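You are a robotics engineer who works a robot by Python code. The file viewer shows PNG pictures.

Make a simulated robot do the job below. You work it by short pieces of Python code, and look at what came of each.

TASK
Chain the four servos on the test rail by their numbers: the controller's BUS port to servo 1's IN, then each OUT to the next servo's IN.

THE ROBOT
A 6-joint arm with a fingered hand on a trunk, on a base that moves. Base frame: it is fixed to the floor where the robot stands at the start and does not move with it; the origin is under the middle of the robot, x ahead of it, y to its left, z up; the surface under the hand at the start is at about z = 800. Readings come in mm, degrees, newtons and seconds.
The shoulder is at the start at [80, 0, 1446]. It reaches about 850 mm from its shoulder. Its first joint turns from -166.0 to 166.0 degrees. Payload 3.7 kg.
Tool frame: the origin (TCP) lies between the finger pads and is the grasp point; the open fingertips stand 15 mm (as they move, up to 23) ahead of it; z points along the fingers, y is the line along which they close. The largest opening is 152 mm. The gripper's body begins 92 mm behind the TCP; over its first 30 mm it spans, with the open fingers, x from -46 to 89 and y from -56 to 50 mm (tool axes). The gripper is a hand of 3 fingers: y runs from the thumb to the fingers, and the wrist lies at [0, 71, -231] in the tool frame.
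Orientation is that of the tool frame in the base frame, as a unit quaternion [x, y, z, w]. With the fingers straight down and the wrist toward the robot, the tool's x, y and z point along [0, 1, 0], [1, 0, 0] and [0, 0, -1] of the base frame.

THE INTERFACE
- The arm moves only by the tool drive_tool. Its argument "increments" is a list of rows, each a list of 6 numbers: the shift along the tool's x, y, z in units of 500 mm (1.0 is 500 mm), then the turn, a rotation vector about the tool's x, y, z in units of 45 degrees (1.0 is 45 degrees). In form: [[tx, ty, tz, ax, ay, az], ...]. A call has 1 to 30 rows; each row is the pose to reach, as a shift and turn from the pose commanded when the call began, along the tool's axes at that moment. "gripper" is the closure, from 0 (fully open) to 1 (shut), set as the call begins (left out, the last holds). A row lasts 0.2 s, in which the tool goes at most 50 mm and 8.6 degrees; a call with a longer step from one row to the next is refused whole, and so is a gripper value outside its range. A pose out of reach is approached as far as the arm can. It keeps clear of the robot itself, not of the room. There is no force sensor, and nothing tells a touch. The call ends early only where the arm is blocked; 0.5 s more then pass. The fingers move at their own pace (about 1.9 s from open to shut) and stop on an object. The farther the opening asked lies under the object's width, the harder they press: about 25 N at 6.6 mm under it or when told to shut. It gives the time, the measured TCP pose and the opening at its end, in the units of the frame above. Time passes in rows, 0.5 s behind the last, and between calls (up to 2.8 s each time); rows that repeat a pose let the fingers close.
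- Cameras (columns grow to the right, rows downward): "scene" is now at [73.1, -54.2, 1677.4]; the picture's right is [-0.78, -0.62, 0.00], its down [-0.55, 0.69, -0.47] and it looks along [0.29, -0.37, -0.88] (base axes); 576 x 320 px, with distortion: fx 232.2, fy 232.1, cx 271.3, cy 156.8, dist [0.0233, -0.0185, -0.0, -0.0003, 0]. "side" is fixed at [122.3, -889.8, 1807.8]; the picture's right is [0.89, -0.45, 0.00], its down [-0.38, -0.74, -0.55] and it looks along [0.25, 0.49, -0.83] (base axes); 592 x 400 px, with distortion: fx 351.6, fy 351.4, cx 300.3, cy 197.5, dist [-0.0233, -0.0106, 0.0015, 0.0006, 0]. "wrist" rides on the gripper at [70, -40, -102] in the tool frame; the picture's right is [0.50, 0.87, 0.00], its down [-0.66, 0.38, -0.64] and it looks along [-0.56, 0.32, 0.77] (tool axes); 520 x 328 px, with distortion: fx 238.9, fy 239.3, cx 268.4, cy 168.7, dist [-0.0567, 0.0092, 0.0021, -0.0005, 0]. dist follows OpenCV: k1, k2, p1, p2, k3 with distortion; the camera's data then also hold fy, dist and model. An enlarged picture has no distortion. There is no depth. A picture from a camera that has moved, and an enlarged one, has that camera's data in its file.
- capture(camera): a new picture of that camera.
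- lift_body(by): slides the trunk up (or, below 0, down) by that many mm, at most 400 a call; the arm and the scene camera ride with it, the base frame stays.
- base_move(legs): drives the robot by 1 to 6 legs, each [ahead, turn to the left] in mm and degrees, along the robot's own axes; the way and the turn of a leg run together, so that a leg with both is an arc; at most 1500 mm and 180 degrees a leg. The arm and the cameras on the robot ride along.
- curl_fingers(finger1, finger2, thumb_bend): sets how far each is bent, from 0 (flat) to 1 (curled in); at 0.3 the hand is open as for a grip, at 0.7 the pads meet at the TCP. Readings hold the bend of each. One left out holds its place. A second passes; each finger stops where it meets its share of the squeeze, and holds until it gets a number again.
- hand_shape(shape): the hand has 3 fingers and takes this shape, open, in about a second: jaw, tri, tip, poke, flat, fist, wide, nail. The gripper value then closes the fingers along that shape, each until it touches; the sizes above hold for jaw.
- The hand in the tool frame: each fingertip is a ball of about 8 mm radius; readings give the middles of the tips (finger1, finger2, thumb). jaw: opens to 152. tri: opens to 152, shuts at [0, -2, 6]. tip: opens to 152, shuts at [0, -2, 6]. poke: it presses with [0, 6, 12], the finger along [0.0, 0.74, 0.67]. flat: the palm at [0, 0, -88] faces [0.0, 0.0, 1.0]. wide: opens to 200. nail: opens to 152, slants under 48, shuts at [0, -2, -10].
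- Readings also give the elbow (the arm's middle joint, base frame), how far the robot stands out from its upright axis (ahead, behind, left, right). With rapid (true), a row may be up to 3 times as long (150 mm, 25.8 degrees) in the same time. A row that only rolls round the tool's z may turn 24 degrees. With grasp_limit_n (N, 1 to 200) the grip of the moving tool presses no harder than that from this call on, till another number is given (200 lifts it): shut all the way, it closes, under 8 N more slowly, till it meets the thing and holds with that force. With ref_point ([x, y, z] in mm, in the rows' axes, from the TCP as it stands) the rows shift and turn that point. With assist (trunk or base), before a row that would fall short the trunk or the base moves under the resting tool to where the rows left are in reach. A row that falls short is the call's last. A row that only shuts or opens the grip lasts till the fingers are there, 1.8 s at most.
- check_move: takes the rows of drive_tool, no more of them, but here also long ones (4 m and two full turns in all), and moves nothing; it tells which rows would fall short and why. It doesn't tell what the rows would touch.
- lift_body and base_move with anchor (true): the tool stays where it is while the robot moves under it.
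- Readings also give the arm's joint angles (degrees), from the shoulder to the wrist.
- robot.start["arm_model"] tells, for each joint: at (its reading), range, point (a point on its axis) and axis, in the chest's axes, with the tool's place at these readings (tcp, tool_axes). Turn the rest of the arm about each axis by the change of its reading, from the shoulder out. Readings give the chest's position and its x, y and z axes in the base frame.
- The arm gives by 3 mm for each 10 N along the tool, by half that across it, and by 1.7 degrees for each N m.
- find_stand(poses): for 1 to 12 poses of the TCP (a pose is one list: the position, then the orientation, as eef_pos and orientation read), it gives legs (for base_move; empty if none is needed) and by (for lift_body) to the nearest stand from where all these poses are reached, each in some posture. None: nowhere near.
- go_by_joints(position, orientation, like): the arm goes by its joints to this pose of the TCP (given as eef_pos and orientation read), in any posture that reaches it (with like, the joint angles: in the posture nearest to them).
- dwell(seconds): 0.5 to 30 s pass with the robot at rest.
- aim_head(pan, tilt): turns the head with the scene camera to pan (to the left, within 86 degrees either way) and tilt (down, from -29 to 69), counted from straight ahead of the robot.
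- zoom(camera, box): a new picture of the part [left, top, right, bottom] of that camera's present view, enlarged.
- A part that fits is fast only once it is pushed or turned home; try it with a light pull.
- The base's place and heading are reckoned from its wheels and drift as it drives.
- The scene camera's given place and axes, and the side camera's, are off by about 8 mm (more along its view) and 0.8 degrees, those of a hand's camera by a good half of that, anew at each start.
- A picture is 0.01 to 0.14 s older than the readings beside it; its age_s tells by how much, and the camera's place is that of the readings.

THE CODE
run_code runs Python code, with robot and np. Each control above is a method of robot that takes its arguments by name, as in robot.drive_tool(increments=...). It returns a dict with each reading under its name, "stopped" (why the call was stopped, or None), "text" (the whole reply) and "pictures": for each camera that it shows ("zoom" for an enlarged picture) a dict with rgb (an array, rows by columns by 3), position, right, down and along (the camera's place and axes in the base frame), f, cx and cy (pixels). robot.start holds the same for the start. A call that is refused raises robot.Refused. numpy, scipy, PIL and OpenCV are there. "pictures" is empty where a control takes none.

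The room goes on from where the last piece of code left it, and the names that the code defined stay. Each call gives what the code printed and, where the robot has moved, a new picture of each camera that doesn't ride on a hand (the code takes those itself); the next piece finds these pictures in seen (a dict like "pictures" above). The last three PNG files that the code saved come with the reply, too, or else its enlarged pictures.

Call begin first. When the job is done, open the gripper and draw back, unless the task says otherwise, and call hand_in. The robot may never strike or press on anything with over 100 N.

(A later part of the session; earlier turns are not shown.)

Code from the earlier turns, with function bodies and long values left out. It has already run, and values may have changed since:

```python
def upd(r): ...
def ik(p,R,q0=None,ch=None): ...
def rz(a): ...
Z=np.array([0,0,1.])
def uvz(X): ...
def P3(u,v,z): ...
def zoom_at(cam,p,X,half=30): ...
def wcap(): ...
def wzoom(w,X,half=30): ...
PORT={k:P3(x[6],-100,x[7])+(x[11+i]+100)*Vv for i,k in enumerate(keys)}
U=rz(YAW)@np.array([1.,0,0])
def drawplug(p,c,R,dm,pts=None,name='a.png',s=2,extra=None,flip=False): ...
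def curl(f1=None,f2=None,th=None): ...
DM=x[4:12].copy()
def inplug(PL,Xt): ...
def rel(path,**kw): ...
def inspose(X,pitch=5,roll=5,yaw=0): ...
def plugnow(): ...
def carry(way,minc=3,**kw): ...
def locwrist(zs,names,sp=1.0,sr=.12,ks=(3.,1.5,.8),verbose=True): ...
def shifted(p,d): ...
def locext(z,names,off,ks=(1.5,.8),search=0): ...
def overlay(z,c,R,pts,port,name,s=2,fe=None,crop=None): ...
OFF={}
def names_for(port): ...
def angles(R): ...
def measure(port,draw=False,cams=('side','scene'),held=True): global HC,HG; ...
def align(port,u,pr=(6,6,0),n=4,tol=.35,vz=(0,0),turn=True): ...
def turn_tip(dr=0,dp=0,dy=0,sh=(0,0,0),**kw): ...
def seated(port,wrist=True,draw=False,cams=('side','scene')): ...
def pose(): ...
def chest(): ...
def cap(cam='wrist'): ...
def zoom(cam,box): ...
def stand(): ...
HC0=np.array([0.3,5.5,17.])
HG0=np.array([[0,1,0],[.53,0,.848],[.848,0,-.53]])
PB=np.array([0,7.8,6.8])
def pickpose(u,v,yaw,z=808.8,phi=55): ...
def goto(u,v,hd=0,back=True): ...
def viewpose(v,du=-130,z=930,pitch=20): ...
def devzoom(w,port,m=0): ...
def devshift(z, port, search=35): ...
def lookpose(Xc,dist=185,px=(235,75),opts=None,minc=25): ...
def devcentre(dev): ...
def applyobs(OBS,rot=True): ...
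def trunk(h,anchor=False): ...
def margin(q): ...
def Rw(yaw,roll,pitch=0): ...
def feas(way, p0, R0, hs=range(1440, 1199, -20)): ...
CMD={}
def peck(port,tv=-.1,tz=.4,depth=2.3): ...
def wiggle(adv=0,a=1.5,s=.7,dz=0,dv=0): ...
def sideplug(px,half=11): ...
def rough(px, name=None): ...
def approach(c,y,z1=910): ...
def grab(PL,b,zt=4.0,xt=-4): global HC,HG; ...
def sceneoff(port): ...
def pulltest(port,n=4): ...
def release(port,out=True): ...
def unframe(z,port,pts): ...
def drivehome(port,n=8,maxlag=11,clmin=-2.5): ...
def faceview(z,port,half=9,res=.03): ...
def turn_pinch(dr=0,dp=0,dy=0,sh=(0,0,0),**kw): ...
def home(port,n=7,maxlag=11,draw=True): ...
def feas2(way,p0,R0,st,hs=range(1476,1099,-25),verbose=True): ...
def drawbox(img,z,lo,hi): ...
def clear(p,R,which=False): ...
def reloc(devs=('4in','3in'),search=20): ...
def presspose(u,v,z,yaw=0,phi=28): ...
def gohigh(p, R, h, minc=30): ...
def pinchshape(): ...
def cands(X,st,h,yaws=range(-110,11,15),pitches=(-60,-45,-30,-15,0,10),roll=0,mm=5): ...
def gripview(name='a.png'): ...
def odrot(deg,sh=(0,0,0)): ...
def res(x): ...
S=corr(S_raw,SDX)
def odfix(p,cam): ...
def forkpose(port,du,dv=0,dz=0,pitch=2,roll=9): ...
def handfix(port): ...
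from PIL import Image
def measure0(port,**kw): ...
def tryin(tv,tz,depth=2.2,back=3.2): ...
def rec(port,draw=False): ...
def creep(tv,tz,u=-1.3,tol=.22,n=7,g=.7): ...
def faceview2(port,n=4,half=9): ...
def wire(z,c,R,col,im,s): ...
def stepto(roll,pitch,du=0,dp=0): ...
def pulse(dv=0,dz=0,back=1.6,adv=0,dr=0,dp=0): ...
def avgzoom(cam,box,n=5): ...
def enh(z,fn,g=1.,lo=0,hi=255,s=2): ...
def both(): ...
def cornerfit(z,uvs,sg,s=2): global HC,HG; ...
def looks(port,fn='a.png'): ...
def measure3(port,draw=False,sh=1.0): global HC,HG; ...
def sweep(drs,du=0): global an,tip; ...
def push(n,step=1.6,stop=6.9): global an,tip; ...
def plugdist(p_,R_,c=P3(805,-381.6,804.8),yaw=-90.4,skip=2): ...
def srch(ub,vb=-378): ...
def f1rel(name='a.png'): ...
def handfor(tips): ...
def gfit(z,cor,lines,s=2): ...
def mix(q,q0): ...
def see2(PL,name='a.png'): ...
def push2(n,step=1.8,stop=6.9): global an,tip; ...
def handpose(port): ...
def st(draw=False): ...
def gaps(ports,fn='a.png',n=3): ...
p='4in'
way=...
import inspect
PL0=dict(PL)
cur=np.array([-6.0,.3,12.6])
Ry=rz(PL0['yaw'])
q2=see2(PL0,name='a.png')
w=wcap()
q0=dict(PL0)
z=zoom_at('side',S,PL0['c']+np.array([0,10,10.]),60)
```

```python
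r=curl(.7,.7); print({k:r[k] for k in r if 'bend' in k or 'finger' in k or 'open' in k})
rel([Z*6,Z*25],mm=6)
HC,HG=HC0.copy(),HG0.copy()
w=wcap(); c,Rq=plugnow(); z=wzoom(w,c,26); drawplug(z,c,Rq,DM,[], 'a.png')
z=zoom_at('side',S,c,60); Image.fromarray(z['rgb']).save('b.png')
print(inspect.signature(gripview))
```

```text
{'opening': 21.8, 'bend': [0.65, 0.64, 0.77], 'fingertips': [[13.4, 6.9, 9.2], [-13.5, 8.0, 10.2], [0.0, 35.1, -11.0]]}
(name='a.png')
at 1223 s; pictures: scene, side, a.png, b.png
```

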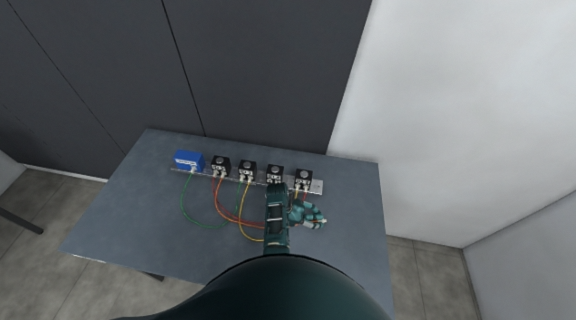

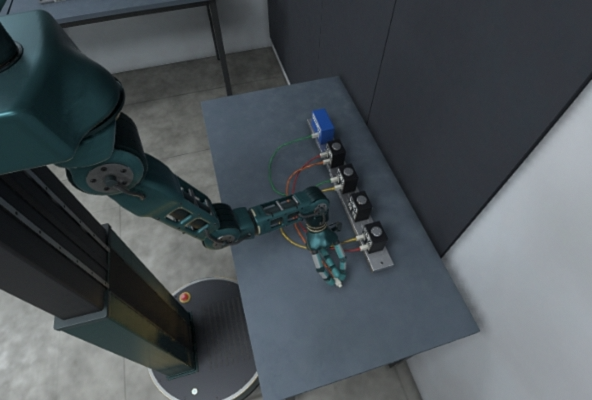

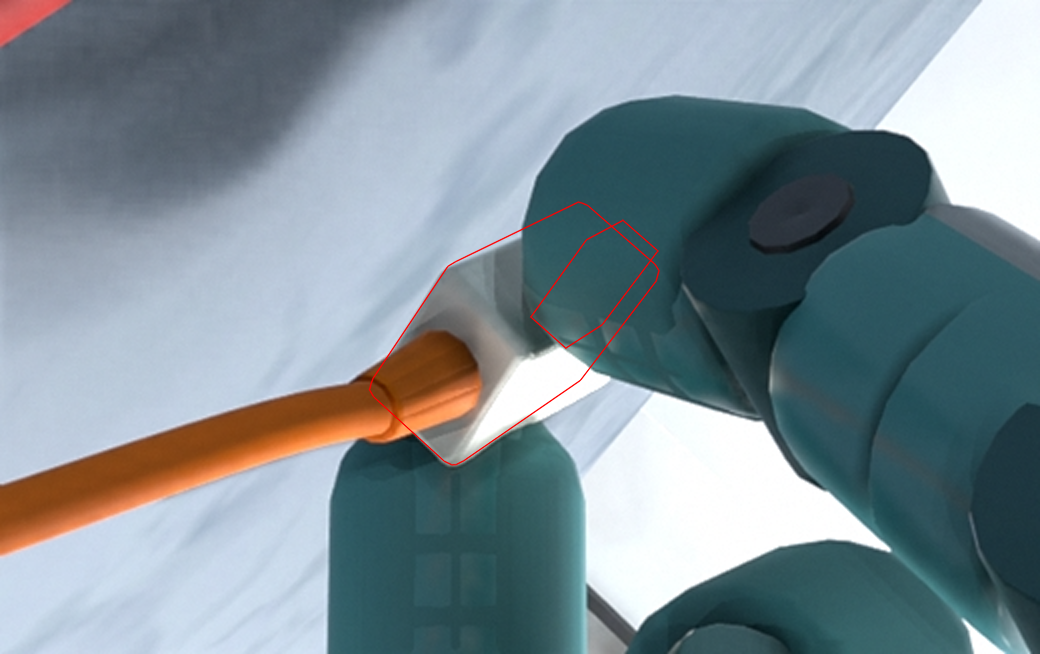

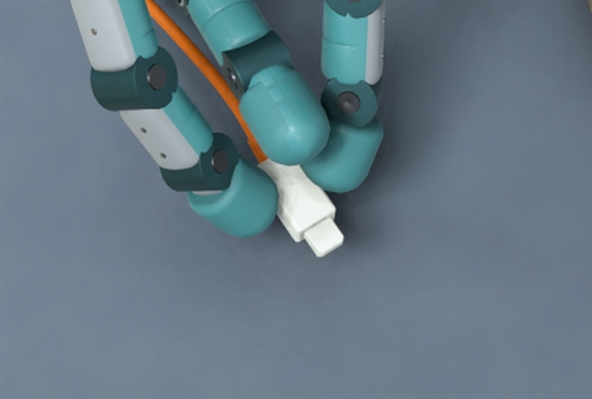

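```python
carry(way[:2])
w=wcap(); c,Rq=plugnow(); z=wzoom(w,c,26); drawplug(z,c,Rq,DM,[], 'a.png')
z=zoom_at('side',S,P3(480,-350,820),260); Image.fromarray(z['rgb']).save('b.png')
Image.fromarray(w['rgb']).resize((1040,656)).save('c.png')
print(uvz(c))
```

```text
[ 498.75 -482.1   915.01]
at 1226 s; pictures: scene, side, a.png, b.png, c.png
```

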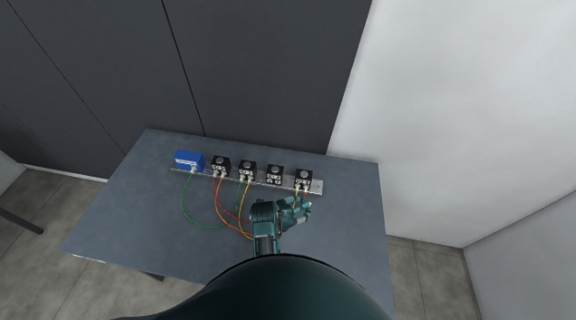

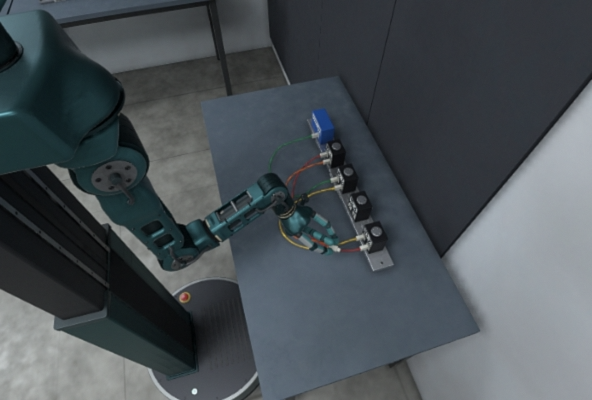

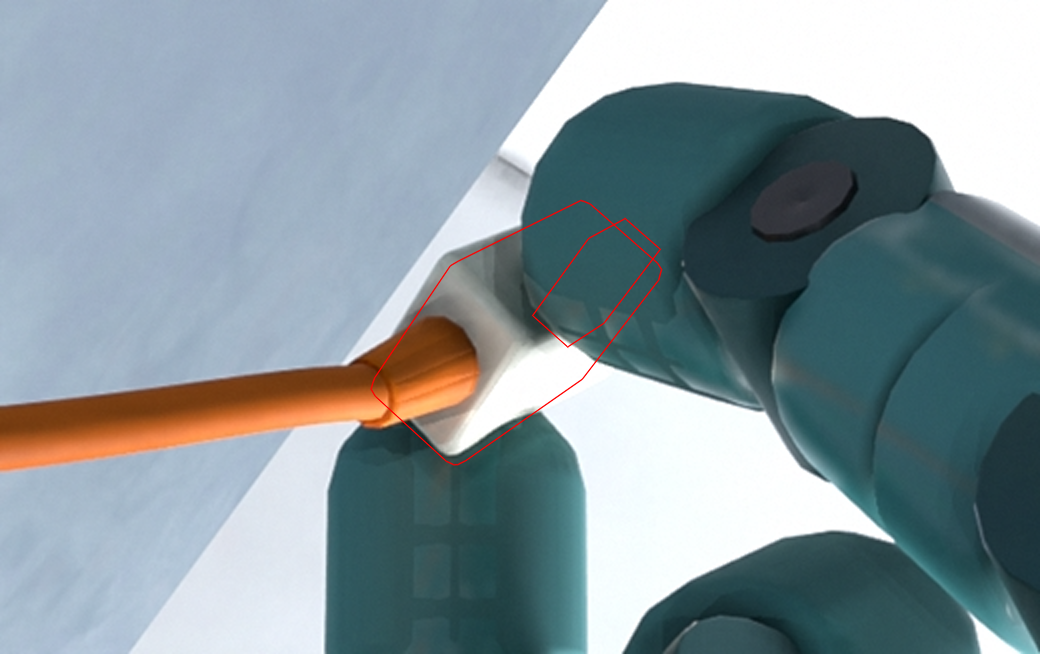

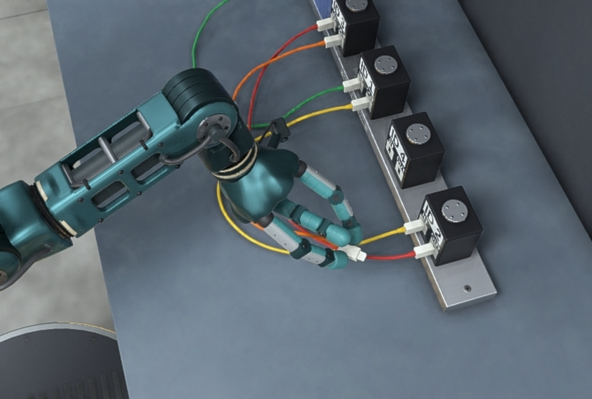

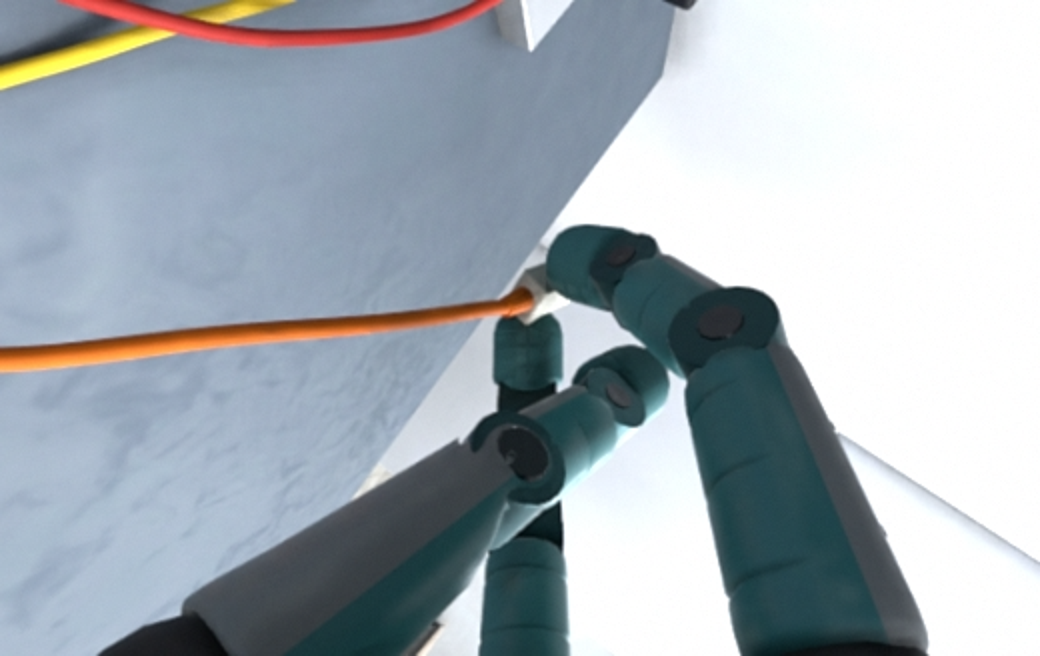

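```python
carry(way[2:4])
w=wcap(); c,Rq=plugnow(); z=wzoom(w,c,26); drawplug(z,c,Rq,DM,[], 'a.png')
z=zoom_at('side',S,P3(480,-300,820),260); Image.fromarray(z['rgb']).save('b.png')
Image.fromarray(w['rgb']).resize((1040,656)).save('c.png')
print(uvz(c))
```

```text
[ 535.33 -349.79  905.23]
at 1229 s; pictures: scene, side, a.png, b.png, c.png
```

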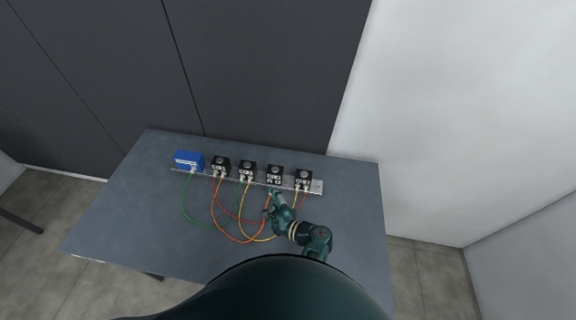

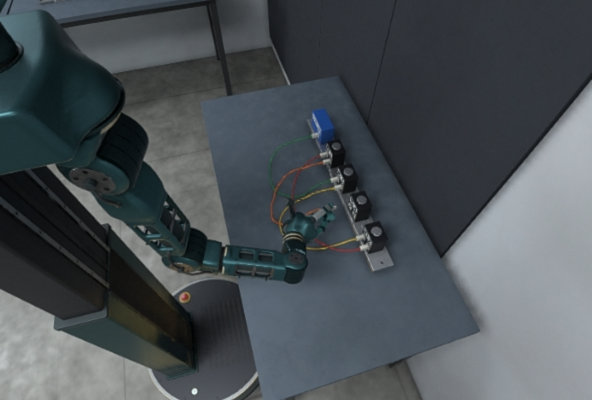

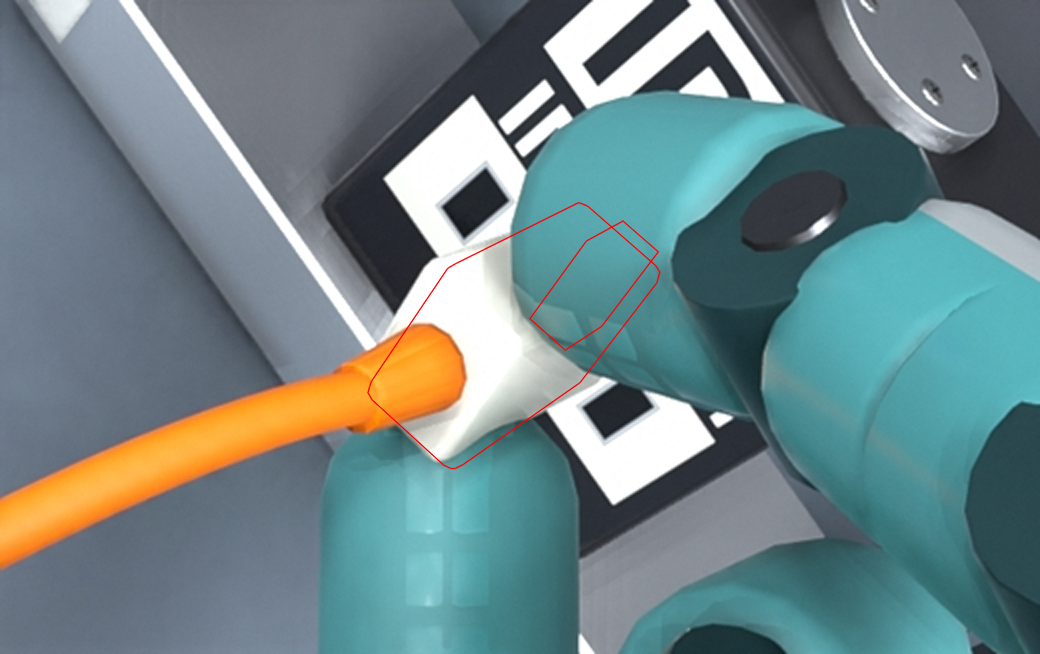

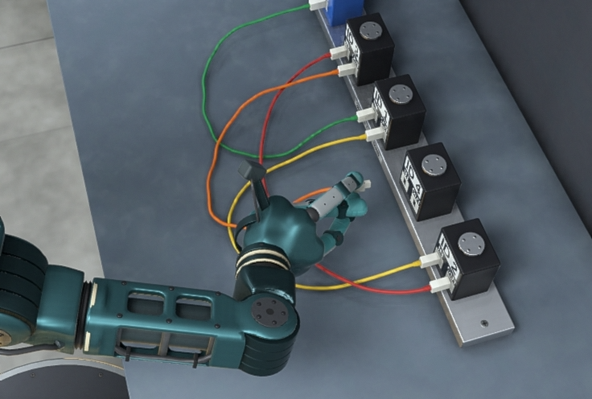

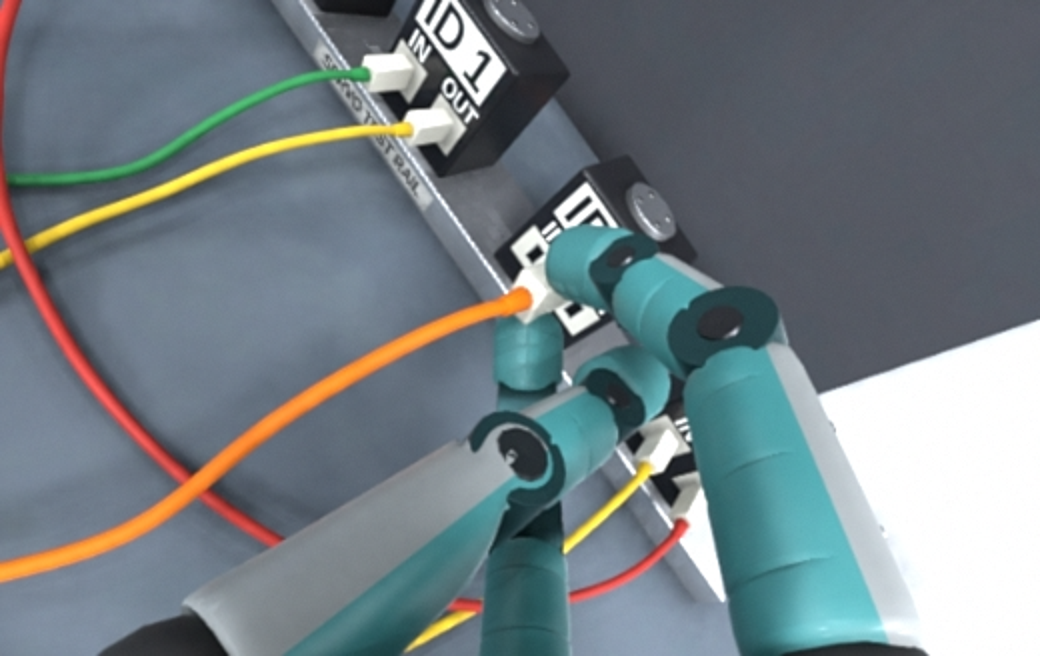

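```python
carry(way[4:5])
trunk(1310,True)
upd(robot.aim_head(pan=10,tilt=47))
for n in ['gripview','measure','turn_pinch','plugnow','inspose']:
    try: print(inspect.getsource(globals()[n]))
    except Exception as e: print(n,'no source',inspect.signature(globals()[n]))
w=wcap(); c,Rq=plugnow(); z=wzoom(w,c,26); drawplug(z,c,Rq,DM,[], 'a.png')
z=zoom_at('side',shifted(S,OFF['side']*S['f']),c,50); drawplug(z,c,Rq,DM,[], 'b.png')
print(uvz(c),clear(*pose()))
```

```text
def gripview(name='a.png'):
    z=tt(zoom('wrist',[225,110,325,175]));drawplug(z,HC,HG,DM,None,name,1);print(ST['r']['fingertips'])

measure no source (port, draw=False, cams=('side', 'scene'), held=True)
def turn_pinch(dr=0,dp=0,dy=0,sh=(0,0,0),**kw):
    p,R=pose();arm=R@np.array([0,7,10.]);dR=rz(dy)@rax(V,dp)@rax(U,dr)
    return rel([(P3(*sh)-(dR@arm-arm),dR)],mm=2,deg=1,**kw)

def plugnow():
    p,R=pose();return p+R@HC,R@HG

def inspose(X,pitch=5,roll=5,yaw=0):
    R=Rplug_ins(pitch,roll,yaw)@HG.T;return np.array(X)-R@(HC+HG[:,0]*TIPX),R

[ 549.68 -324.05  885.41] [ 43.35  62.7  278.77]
at 1234 s; pictures: scene, side, a.png, b.png
```

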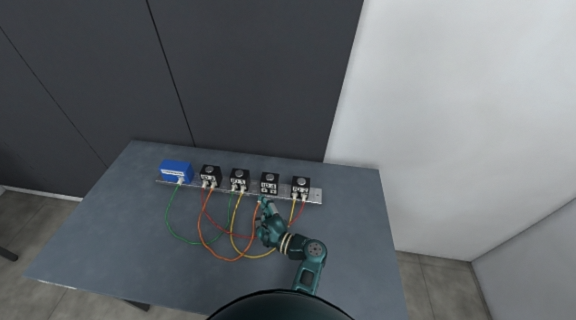

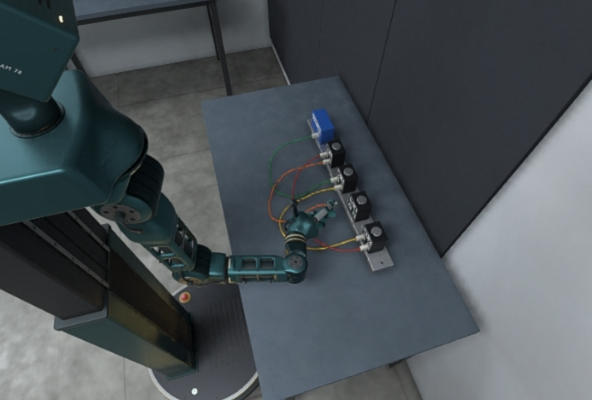

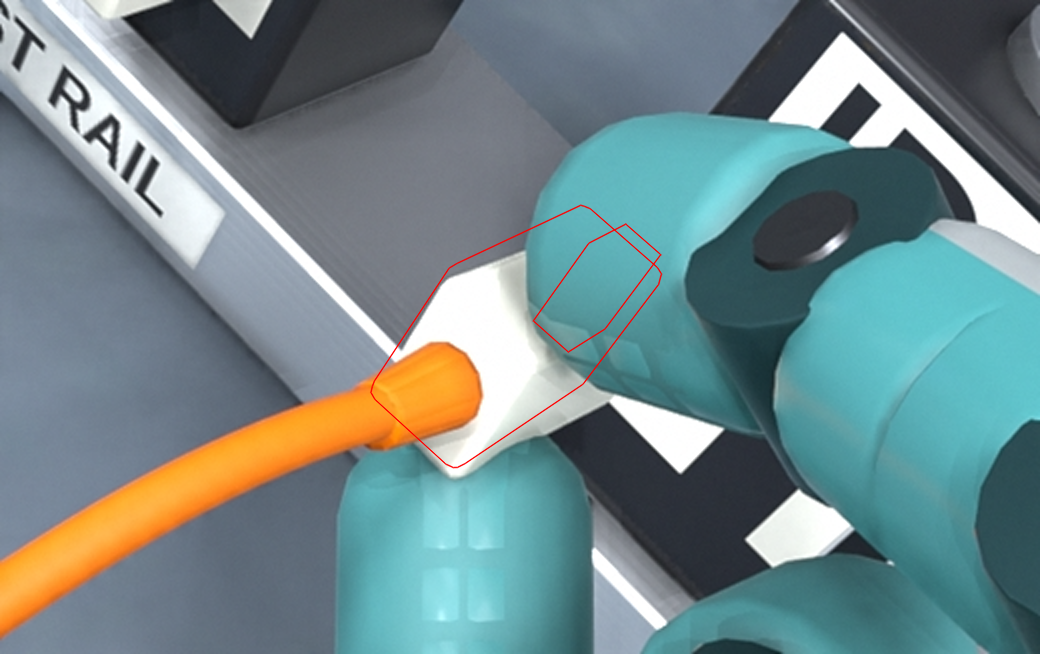

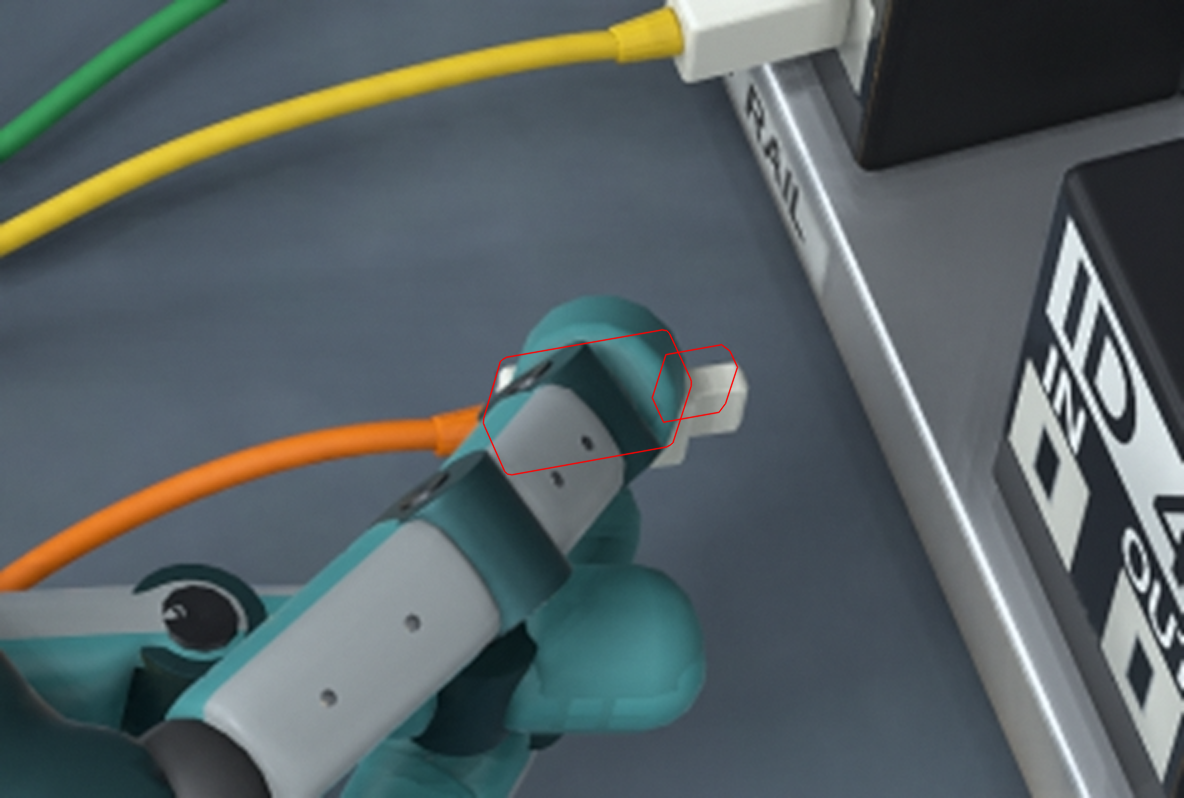

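```python
carry(way[5:6])
sceneoff(p)
for k in range(3): tip,an=measure0(p,draw=(k==2))
print(HC,HC0,'in-grip pitch,yaw,roll',np.round(np.degrees([HG[0,0],np.arctan2(HG[1,0],HG[2,0]),HG[0,2]]),1),np.round(np.degrees([HG0[0,0],np.arctan2(HG0[1,0],HG0[2,0]),HG0[0,2]]),1),clear(*pose()))
```

```text
cams [-0.0028, -0.0086] 278 [-0.0, 0.0] 302
tip [-26.84  -3.84   8.95] pitch,roll,yaw [ 1.3  6.2 -6.8] | hand shift [0.69 0.66 1.18] n 89 [('wrist', 83), ('side', 77), ('scene', 24)] fix [-1.1 -0.7 -1.1]
tip [-26.94  -4.13   9.51] pitch,roll,yaw [ 0.3  6.1 -7.4] | hand shift [ 0.16  0.06 -0.1 ] n 89 [('wrist', 82), ('side', 76), ('scene', 23)] fix [-1.1 -0.7 -1.1]
tip [-26.98  -4.19   9.63] pitch,roll,yaw [ 0.1  6.1 -7.5] | hand shift [ 0.04  0.   -0.04] n 89 [('wrist', 80), ('side', 76), ('scene', 24)] fix [-1.1 -0.7 -1.1]
[ 1.19  6.21 18.04] [ 0.3  5.5 17. ] in-grip pitch,yaw,roll [ 7.2 40.3  1. ] [ 0. 32.  0.] [ 12.35  39.85 257.09]
at 1235 s; pictures: scene, side, a.png, b.png, c.png
```

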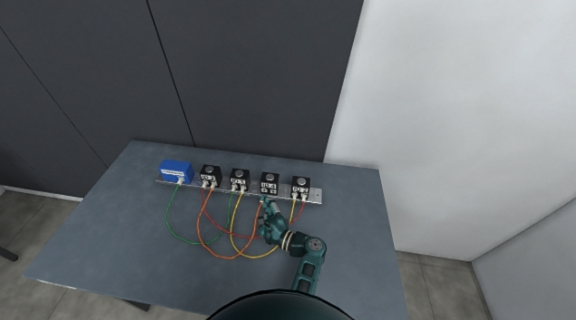

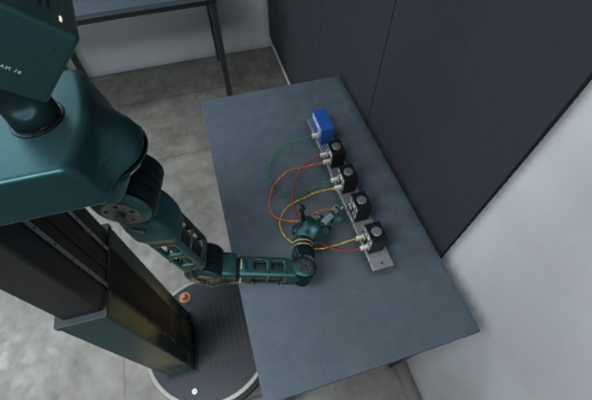

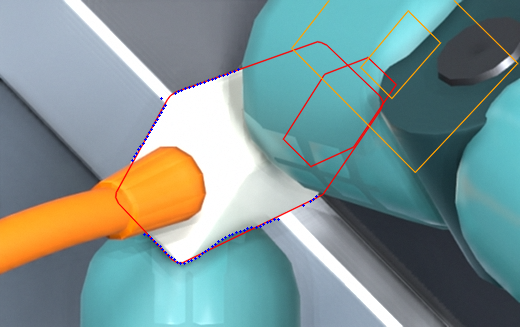

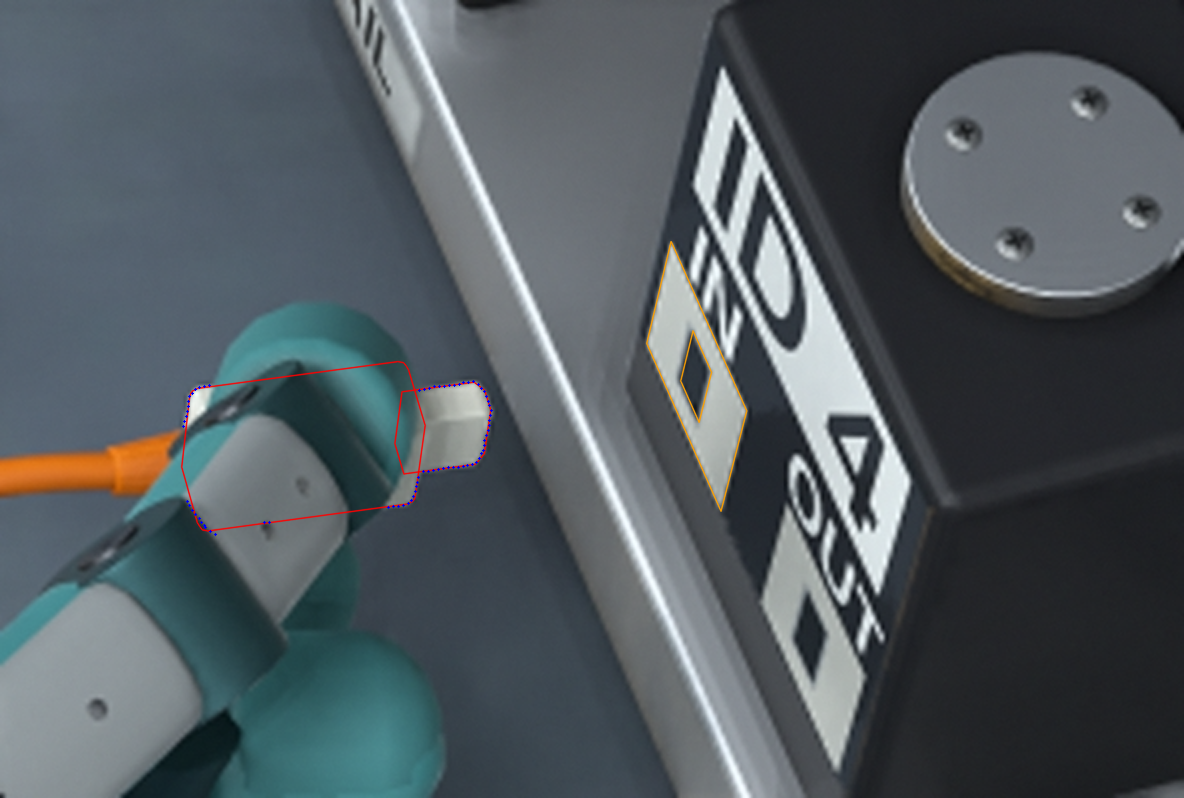

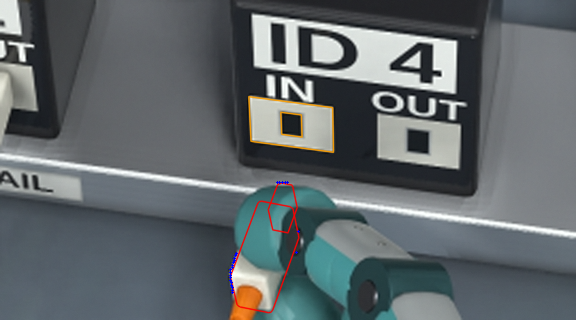

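```python
for pr in [(0,0,0),(1,.8,0),(2,.8,0),(3,.8,0),(5.8,.8,0)]:
    for u in (-2,7,16):
        a,B=inspose(PORT[p]+U*u,*pr); q,e=ik(a,B,None)
        print(pr,u,clear(a,B),round(e,2),np.round(q,0))
```

```text
(0, 0, 0) -2 [ -4.28  12.61 232.92] 0.0 [ 14.  19.   0.  46.  87. -95. -18.]
(0, 0, 0) 7 [ -4.28   5.24 223.92] 0.0 [ 14.  21.   0.  42.  87. -95. -20.]
(0, 0, 0) 16 [ -4.28  -1.79 214.92] 0.0 [ 13.  24.   0.  37.  87. -94. -22.]
(1, 0.8, 0) -2 [ -2.59  13.07 232.73] 0.0 [ 14.  18.   0.  49.  87. -95. -15.]
(1, 0.8, 0) 7 [ -2.59   5.79 223.73] 0.0 [ 14.  20.   0.  45.  87. -94. -17.]
(1, 0.8, 0) 16 [ -2.59  -1.37 214.73] 0.0 [ 13.  22.   0.  41.  87. -94. -18.]
(2, 0.8, 0) -2 [ -1.57  13.49 232.5 ] 0.0 [ 14.  17.   0.  50.  87. -95. -13.]
(2, 0.8, 0) 7 [ -1.57   6.29 223.5 ] 0.0 [ 14.  20.   0.  47.  87. -94. -15.]
(2, 0.8, 0) 16 [ -1.57  -1.6  214.5 ] 0.0 [ 13.  22.   0.  43.  87. -94. -16.]
(3, 0.8, 0) -2 [ -0.54  13.92 232.26] 0.0 [ 14.  17.   0.  51.  87. -95. -12.]
(3, 0.8, 0) 7 [ -0.54   6.78 223.26] 0.0 [ 14.  19.   0.  48.  87. -94. -13.]
(3, 0.8, 0) 16 [ -0.54  -1.84 214.26] 0.0 [ 13.  22.   0.  44.  87. -94. -14.]
(5.8, 0.8, 0) -2 [  2.4   15.09 231.56] 0.0 [ 14.  16.   0.  54.  86. -95.  -6.]
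(5.8, 0.8, 0) 7 [  2.4    6.46 222.56] 0.0 [ 14.  18.   0.  51.  86. -94.  -8.]
(5.8, 0.8, 0) 16 [  2.4   -2.54 213.56] 0.0 [ 13.  21.   0.  48.  86. -94.  -9.]
at 1235 s; pictures: none, as the robot has not moved
```

```python
align(p,-12,pr=(7,2,0),n=1,vz=(-.2,1.5))
tip=align(p,-2.3,pr=(5.8,.8,0),n=3,tol=.4,vz=(0,.35))
CMD['u']=tip[0]; tip,an=st(True)
```

```text
tip [-26.97  -4.18   9.61] pitch,roll,yaw [ 0.1  6.1 -7.4] | hand shift [ 0.01 -0.01 -0.02] n 89 [('wrist', 80), ('side', 77), ('scene', 24)] fix [-1.1 -0.7 -1.1]
tip [-12.24   0.22  -0.37] pitch,roll,yaw [9.5 1.8 0.9] | hand shift [-0.7   0.03  0.75] n 89 [('wrist', 78), ('side', 37), ('scene', 30)] fix [-0.7  0.2 -0.3]
tip [-12.07   0.52  -1.03] pitch,roll,yaw [10.3  1.9  1.2] | hand shift [-0.3   0.04  0.31] n 89 [('wrist', 79), ('side', 37), ('scene', 30)] fix [-0.7  0.2 -0.3]
tip [-3.3  -0.89  0.49] pitch,roll,yaw [ 5.7  1.9 -1.5] | hand shift [ 0.28  0.07 -0.49] n 77 [('wrist', 90), ('side', 37), ('scene', 24)] fix [-0.9  0.2 -0.4]
tip [-2.51  0.6   0.29] pitch,roll,yaw [5.9 0.5 0.2] | hand shift [-0.1  -0.01  0.11] n 76 [('wrist', 89), ('side', 37), ('scene', 28)] fix [-1.4  0.  -0.8]
tip [-2.22 -0.68 -0.98] pitch,roll,yaw [6.3 0.4 0.2] | hand shift [ 0.07 -0.04 -0.14] n 78 [('wrist', 89), ('side', 38), ('scene', 28)] fix [-0.5  0.4 -0.9]
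tip [-2.23 -0.67 -1.  ] pitch,roll,yaw [6.3 0.3 0.2] | hand shift [-0.07  0.05  0.12] n 78 [('wrist', 89), ('side', 35), ('scene', 27)] fix [-0.6  0.3 -0.8]
     cmd -2.2 [  0.59  14.3  231.5 ] [ 0.38  6.34 18.68] in-grip pitch,yaw,roll [ 3.9 40.2  1.6]
at 1239 s; pictures: scene, side, a.png, b.png, c.png
```

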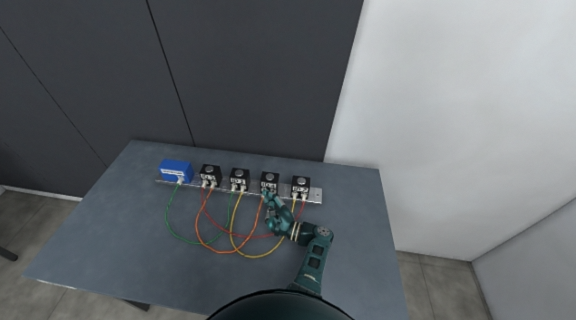

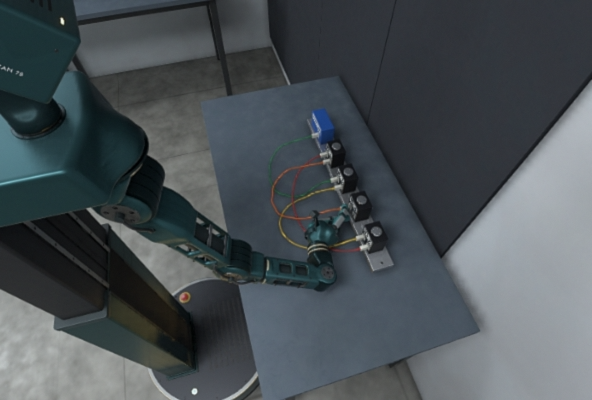

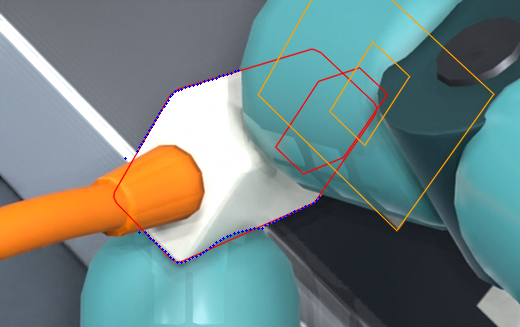

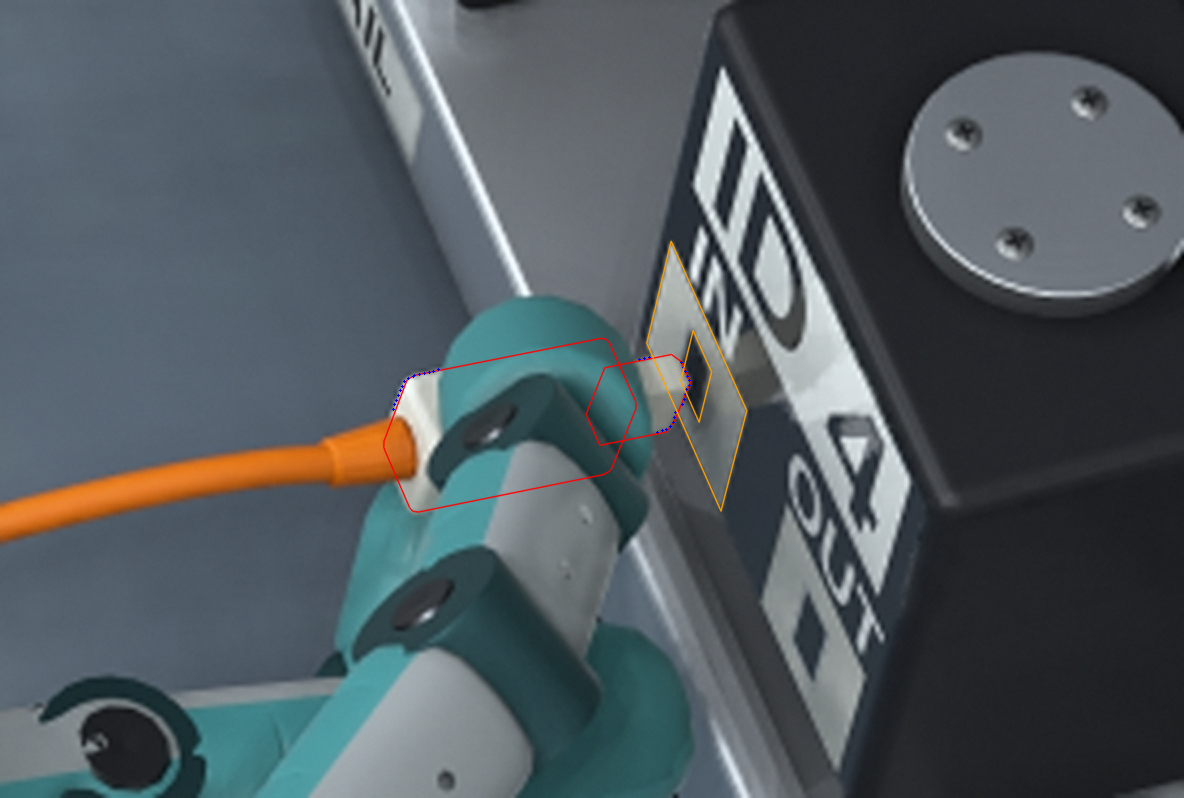

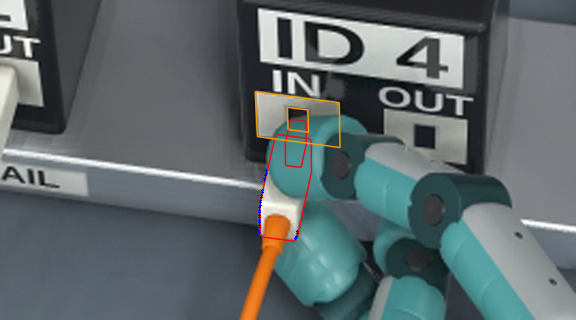

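```python
tip=align(p,-2.0,pr=(5.8,.8,0),n=4,tol=.35,vz=(0,.35))
CMD['u']=tip[0]; tip,an=st(True)
```

```text
tip [-2.21 -0.66 -1.  ] pitch,roll,yaw [6.3 0.3 0.2] | hand shift [ 0.06 -0.04 -0.09] n 77 [('wrist', 88), ('side', 39), ('scene', 30)] fix [-0.5  0.4 -0.9]
tip [-2.26  0.09 -0.1 ] pitch,roll,yaw [ 6.3  0.7 -0.4] | hand shift [ 0.    0.08 -0.03] n 77 [('wrist', 89), ('side', 36), ('scene', 25)] fix [-0.9  0.6 -1.4]
tip [-2.27  0.04 -0.05] pitch,roll,yaw [ 6.1  0.6 -0.6] | hand shift [0.   0.01 0.02] n 77 [('wrist', 91), ('side', 36), ('scene', 26)] fix [-0.9  0.6 -1.4]
     cmd -2.3 [  2.19  15.04 231.21] [ 0.44  6.39 18.58] in-grip pitch,yaw,roll [ 4.1 41.   1.8]
at 1240 s; pictures: scene, side, a.png, b.png, c.png
```

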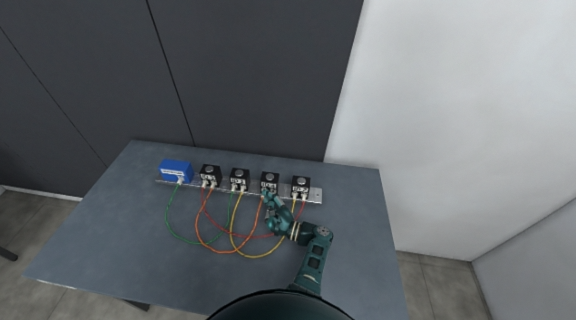

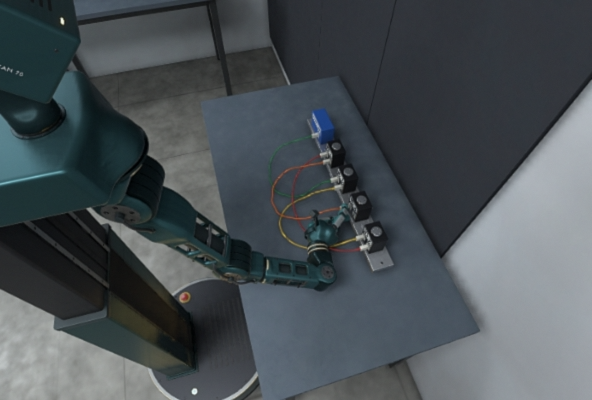

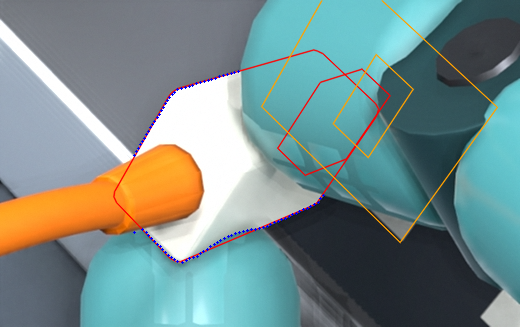

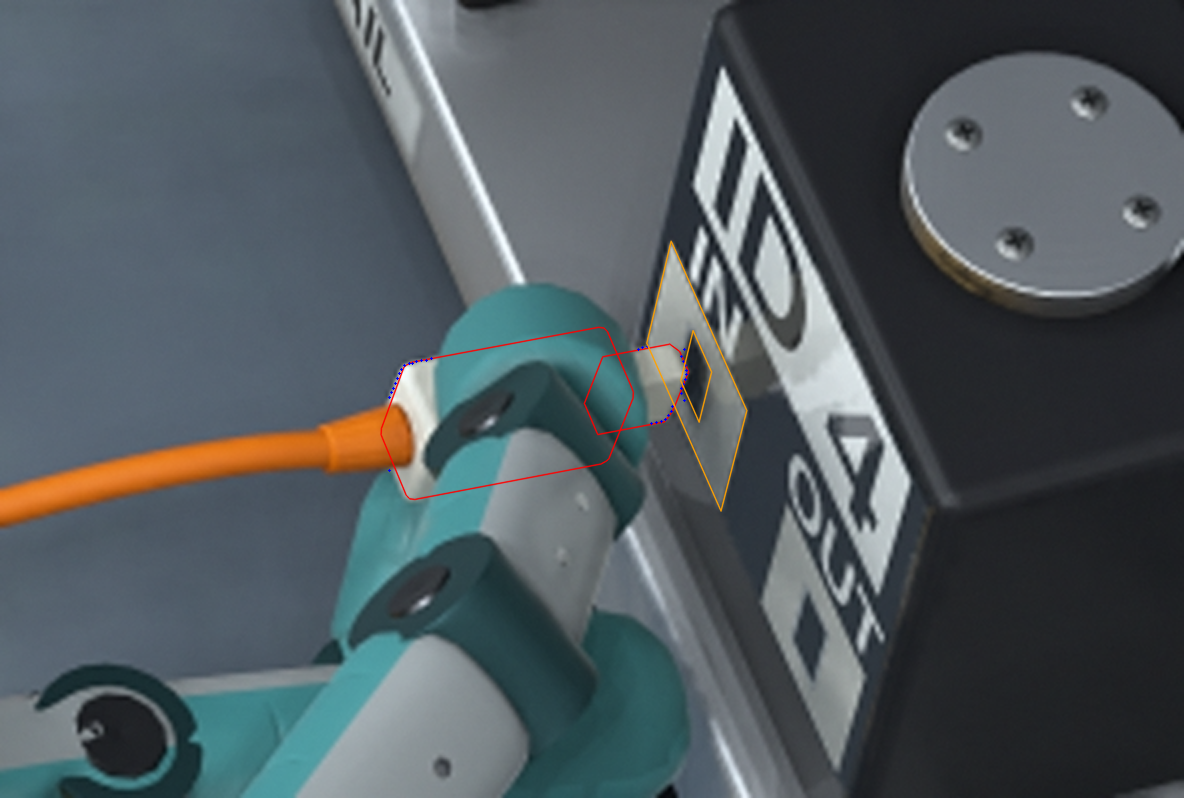

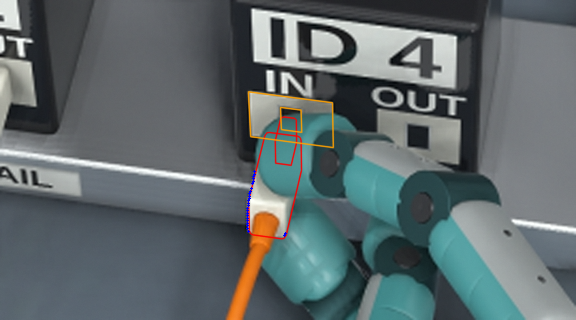

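```python
rel([P3(3-tip[0],0,.3)],mm=2); CMD['u']=3
tip,an=st(); tip,an=st(True)
```

```text
tip [ 1.38 -0.22  0.48] pitch,roll,yaw [6.1 0.3 0.3] | hand shift [-0.42 -0.37 -0.34] n 75 [('wrist', 91), ('side', 16), ('scene', 26)] fix [-0.7 -0.3 -2. ]
     cmd 3 [  4.23  11.27 227.37] [ 0.02  6.01 18.25] in-grip pitch,yaw,roll [ 4.2 40.1  1.7]
tip [ 1.34 -0.18  0.28] pitch,roll,yaw [6.5 0.3 0.4] | hand shift [-0.04 -0.02 -0.01] n 75 [('wrist', 92), ('side', 17), ('scene', 25)] fix [-0.7 -0.3 -2. ]
     cmd 3 [  4.23  11.27 227.37] [-0.02  5.99 18.23] in-grip pitch,yaw,roll [ 3.7 40.   1.7]
at 1241 s; pictures: scene, side, a.png, b.png, c.png
```

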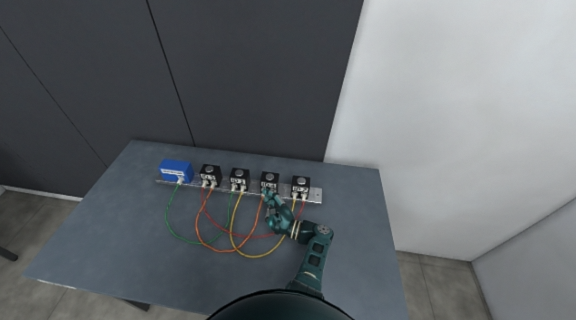

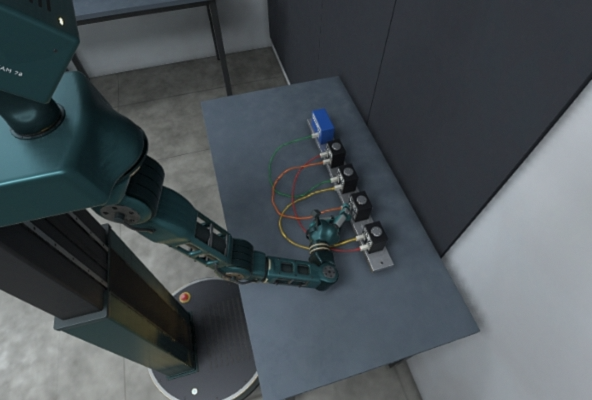

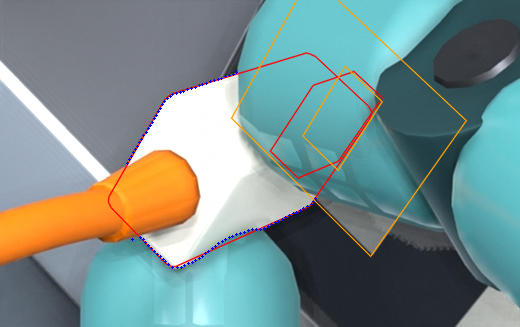

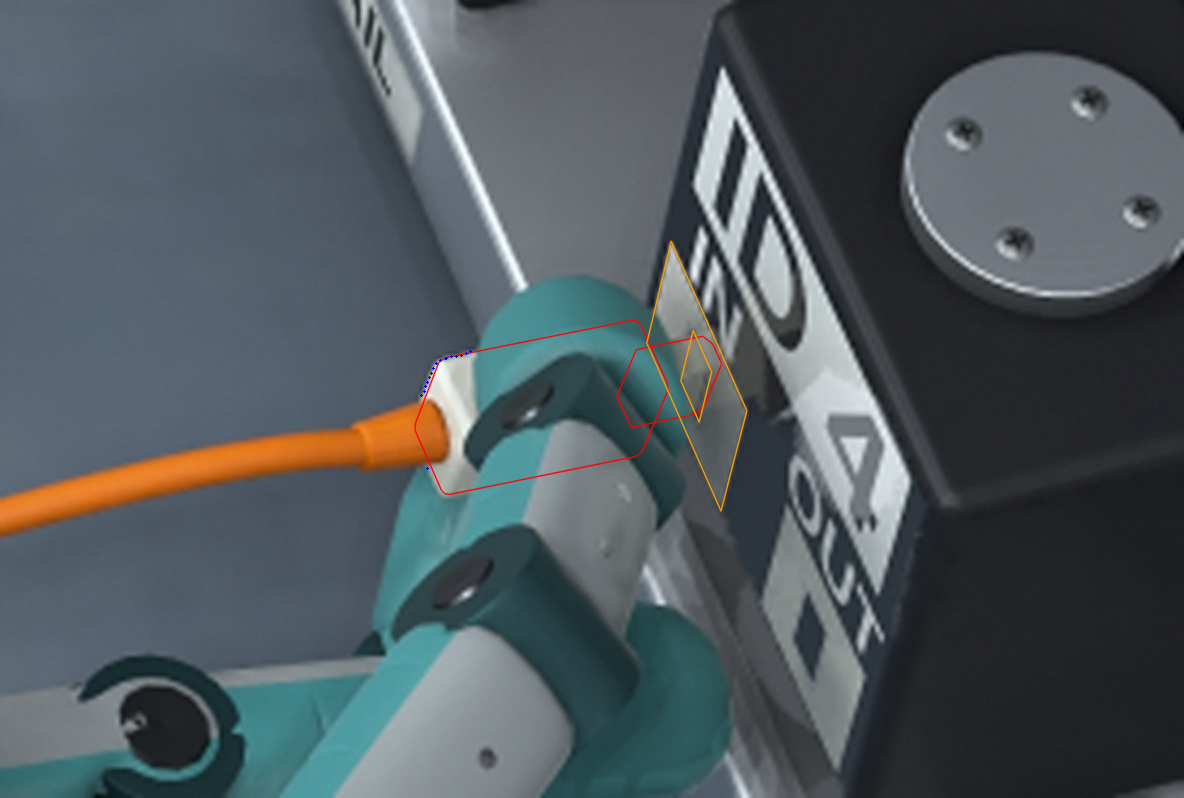

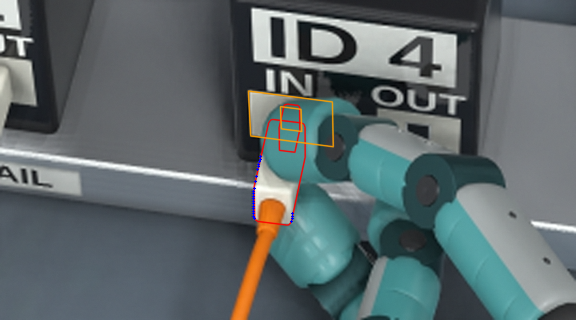

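```python
push2(3,1.4)
```

```text
tip [ 1.82 -0.19  0.24] pitch,roll,yaw [6.8 0.2 0.5] | hand shift [-0.05 -0.03 -0.02] n 77 [('wrist', 90), ('side', 16), ('scene', 25)] fix [-0.4 -0.2 -1.5]
     cmd 4.4 [  3.93  11.1  227.2 ] [-0.07  5.95 18.21] in-grip pitch,yaw,roll [ 3.5 40.   1.6]
tip [ 2.03 -0.2   0.19] pitch,roll,yaw [ 4.8 -0.1  0.9] | hand shift [ 0.16 -0.14 -0.26] n 76 [('wrist', 92), ('side', 17), ('scene', 26)] fix [-0.8  0.4 -0.8]
     cmd 5.8 [  1.63  11.35 227.45] [ 0.09  5.81 17.96] in-grip pitch,yaw,roll [ 5.4 39.6  1.4]
tip [ 3.04 -0.2   0.13] pitch,roll,yaw [ 1.6  0.4 -1. ] | hand shift [ 0.15 -0.12 -0.64] n 78 [('wrist', 92), ('side', 16), ('scene', 23)] fix [-0.8  0.9 -1.9]
     cmd 7.2 [  1.67   8.96 225.06] [ 0.24  5.69 17.32] in-grip pitch,yaw,roll [ 8.4 41.2  1. ]
at 1243 s; pictures: scene, side, 4591_zoom.png, 4592_zoom.png, 4594_zoom.png
```

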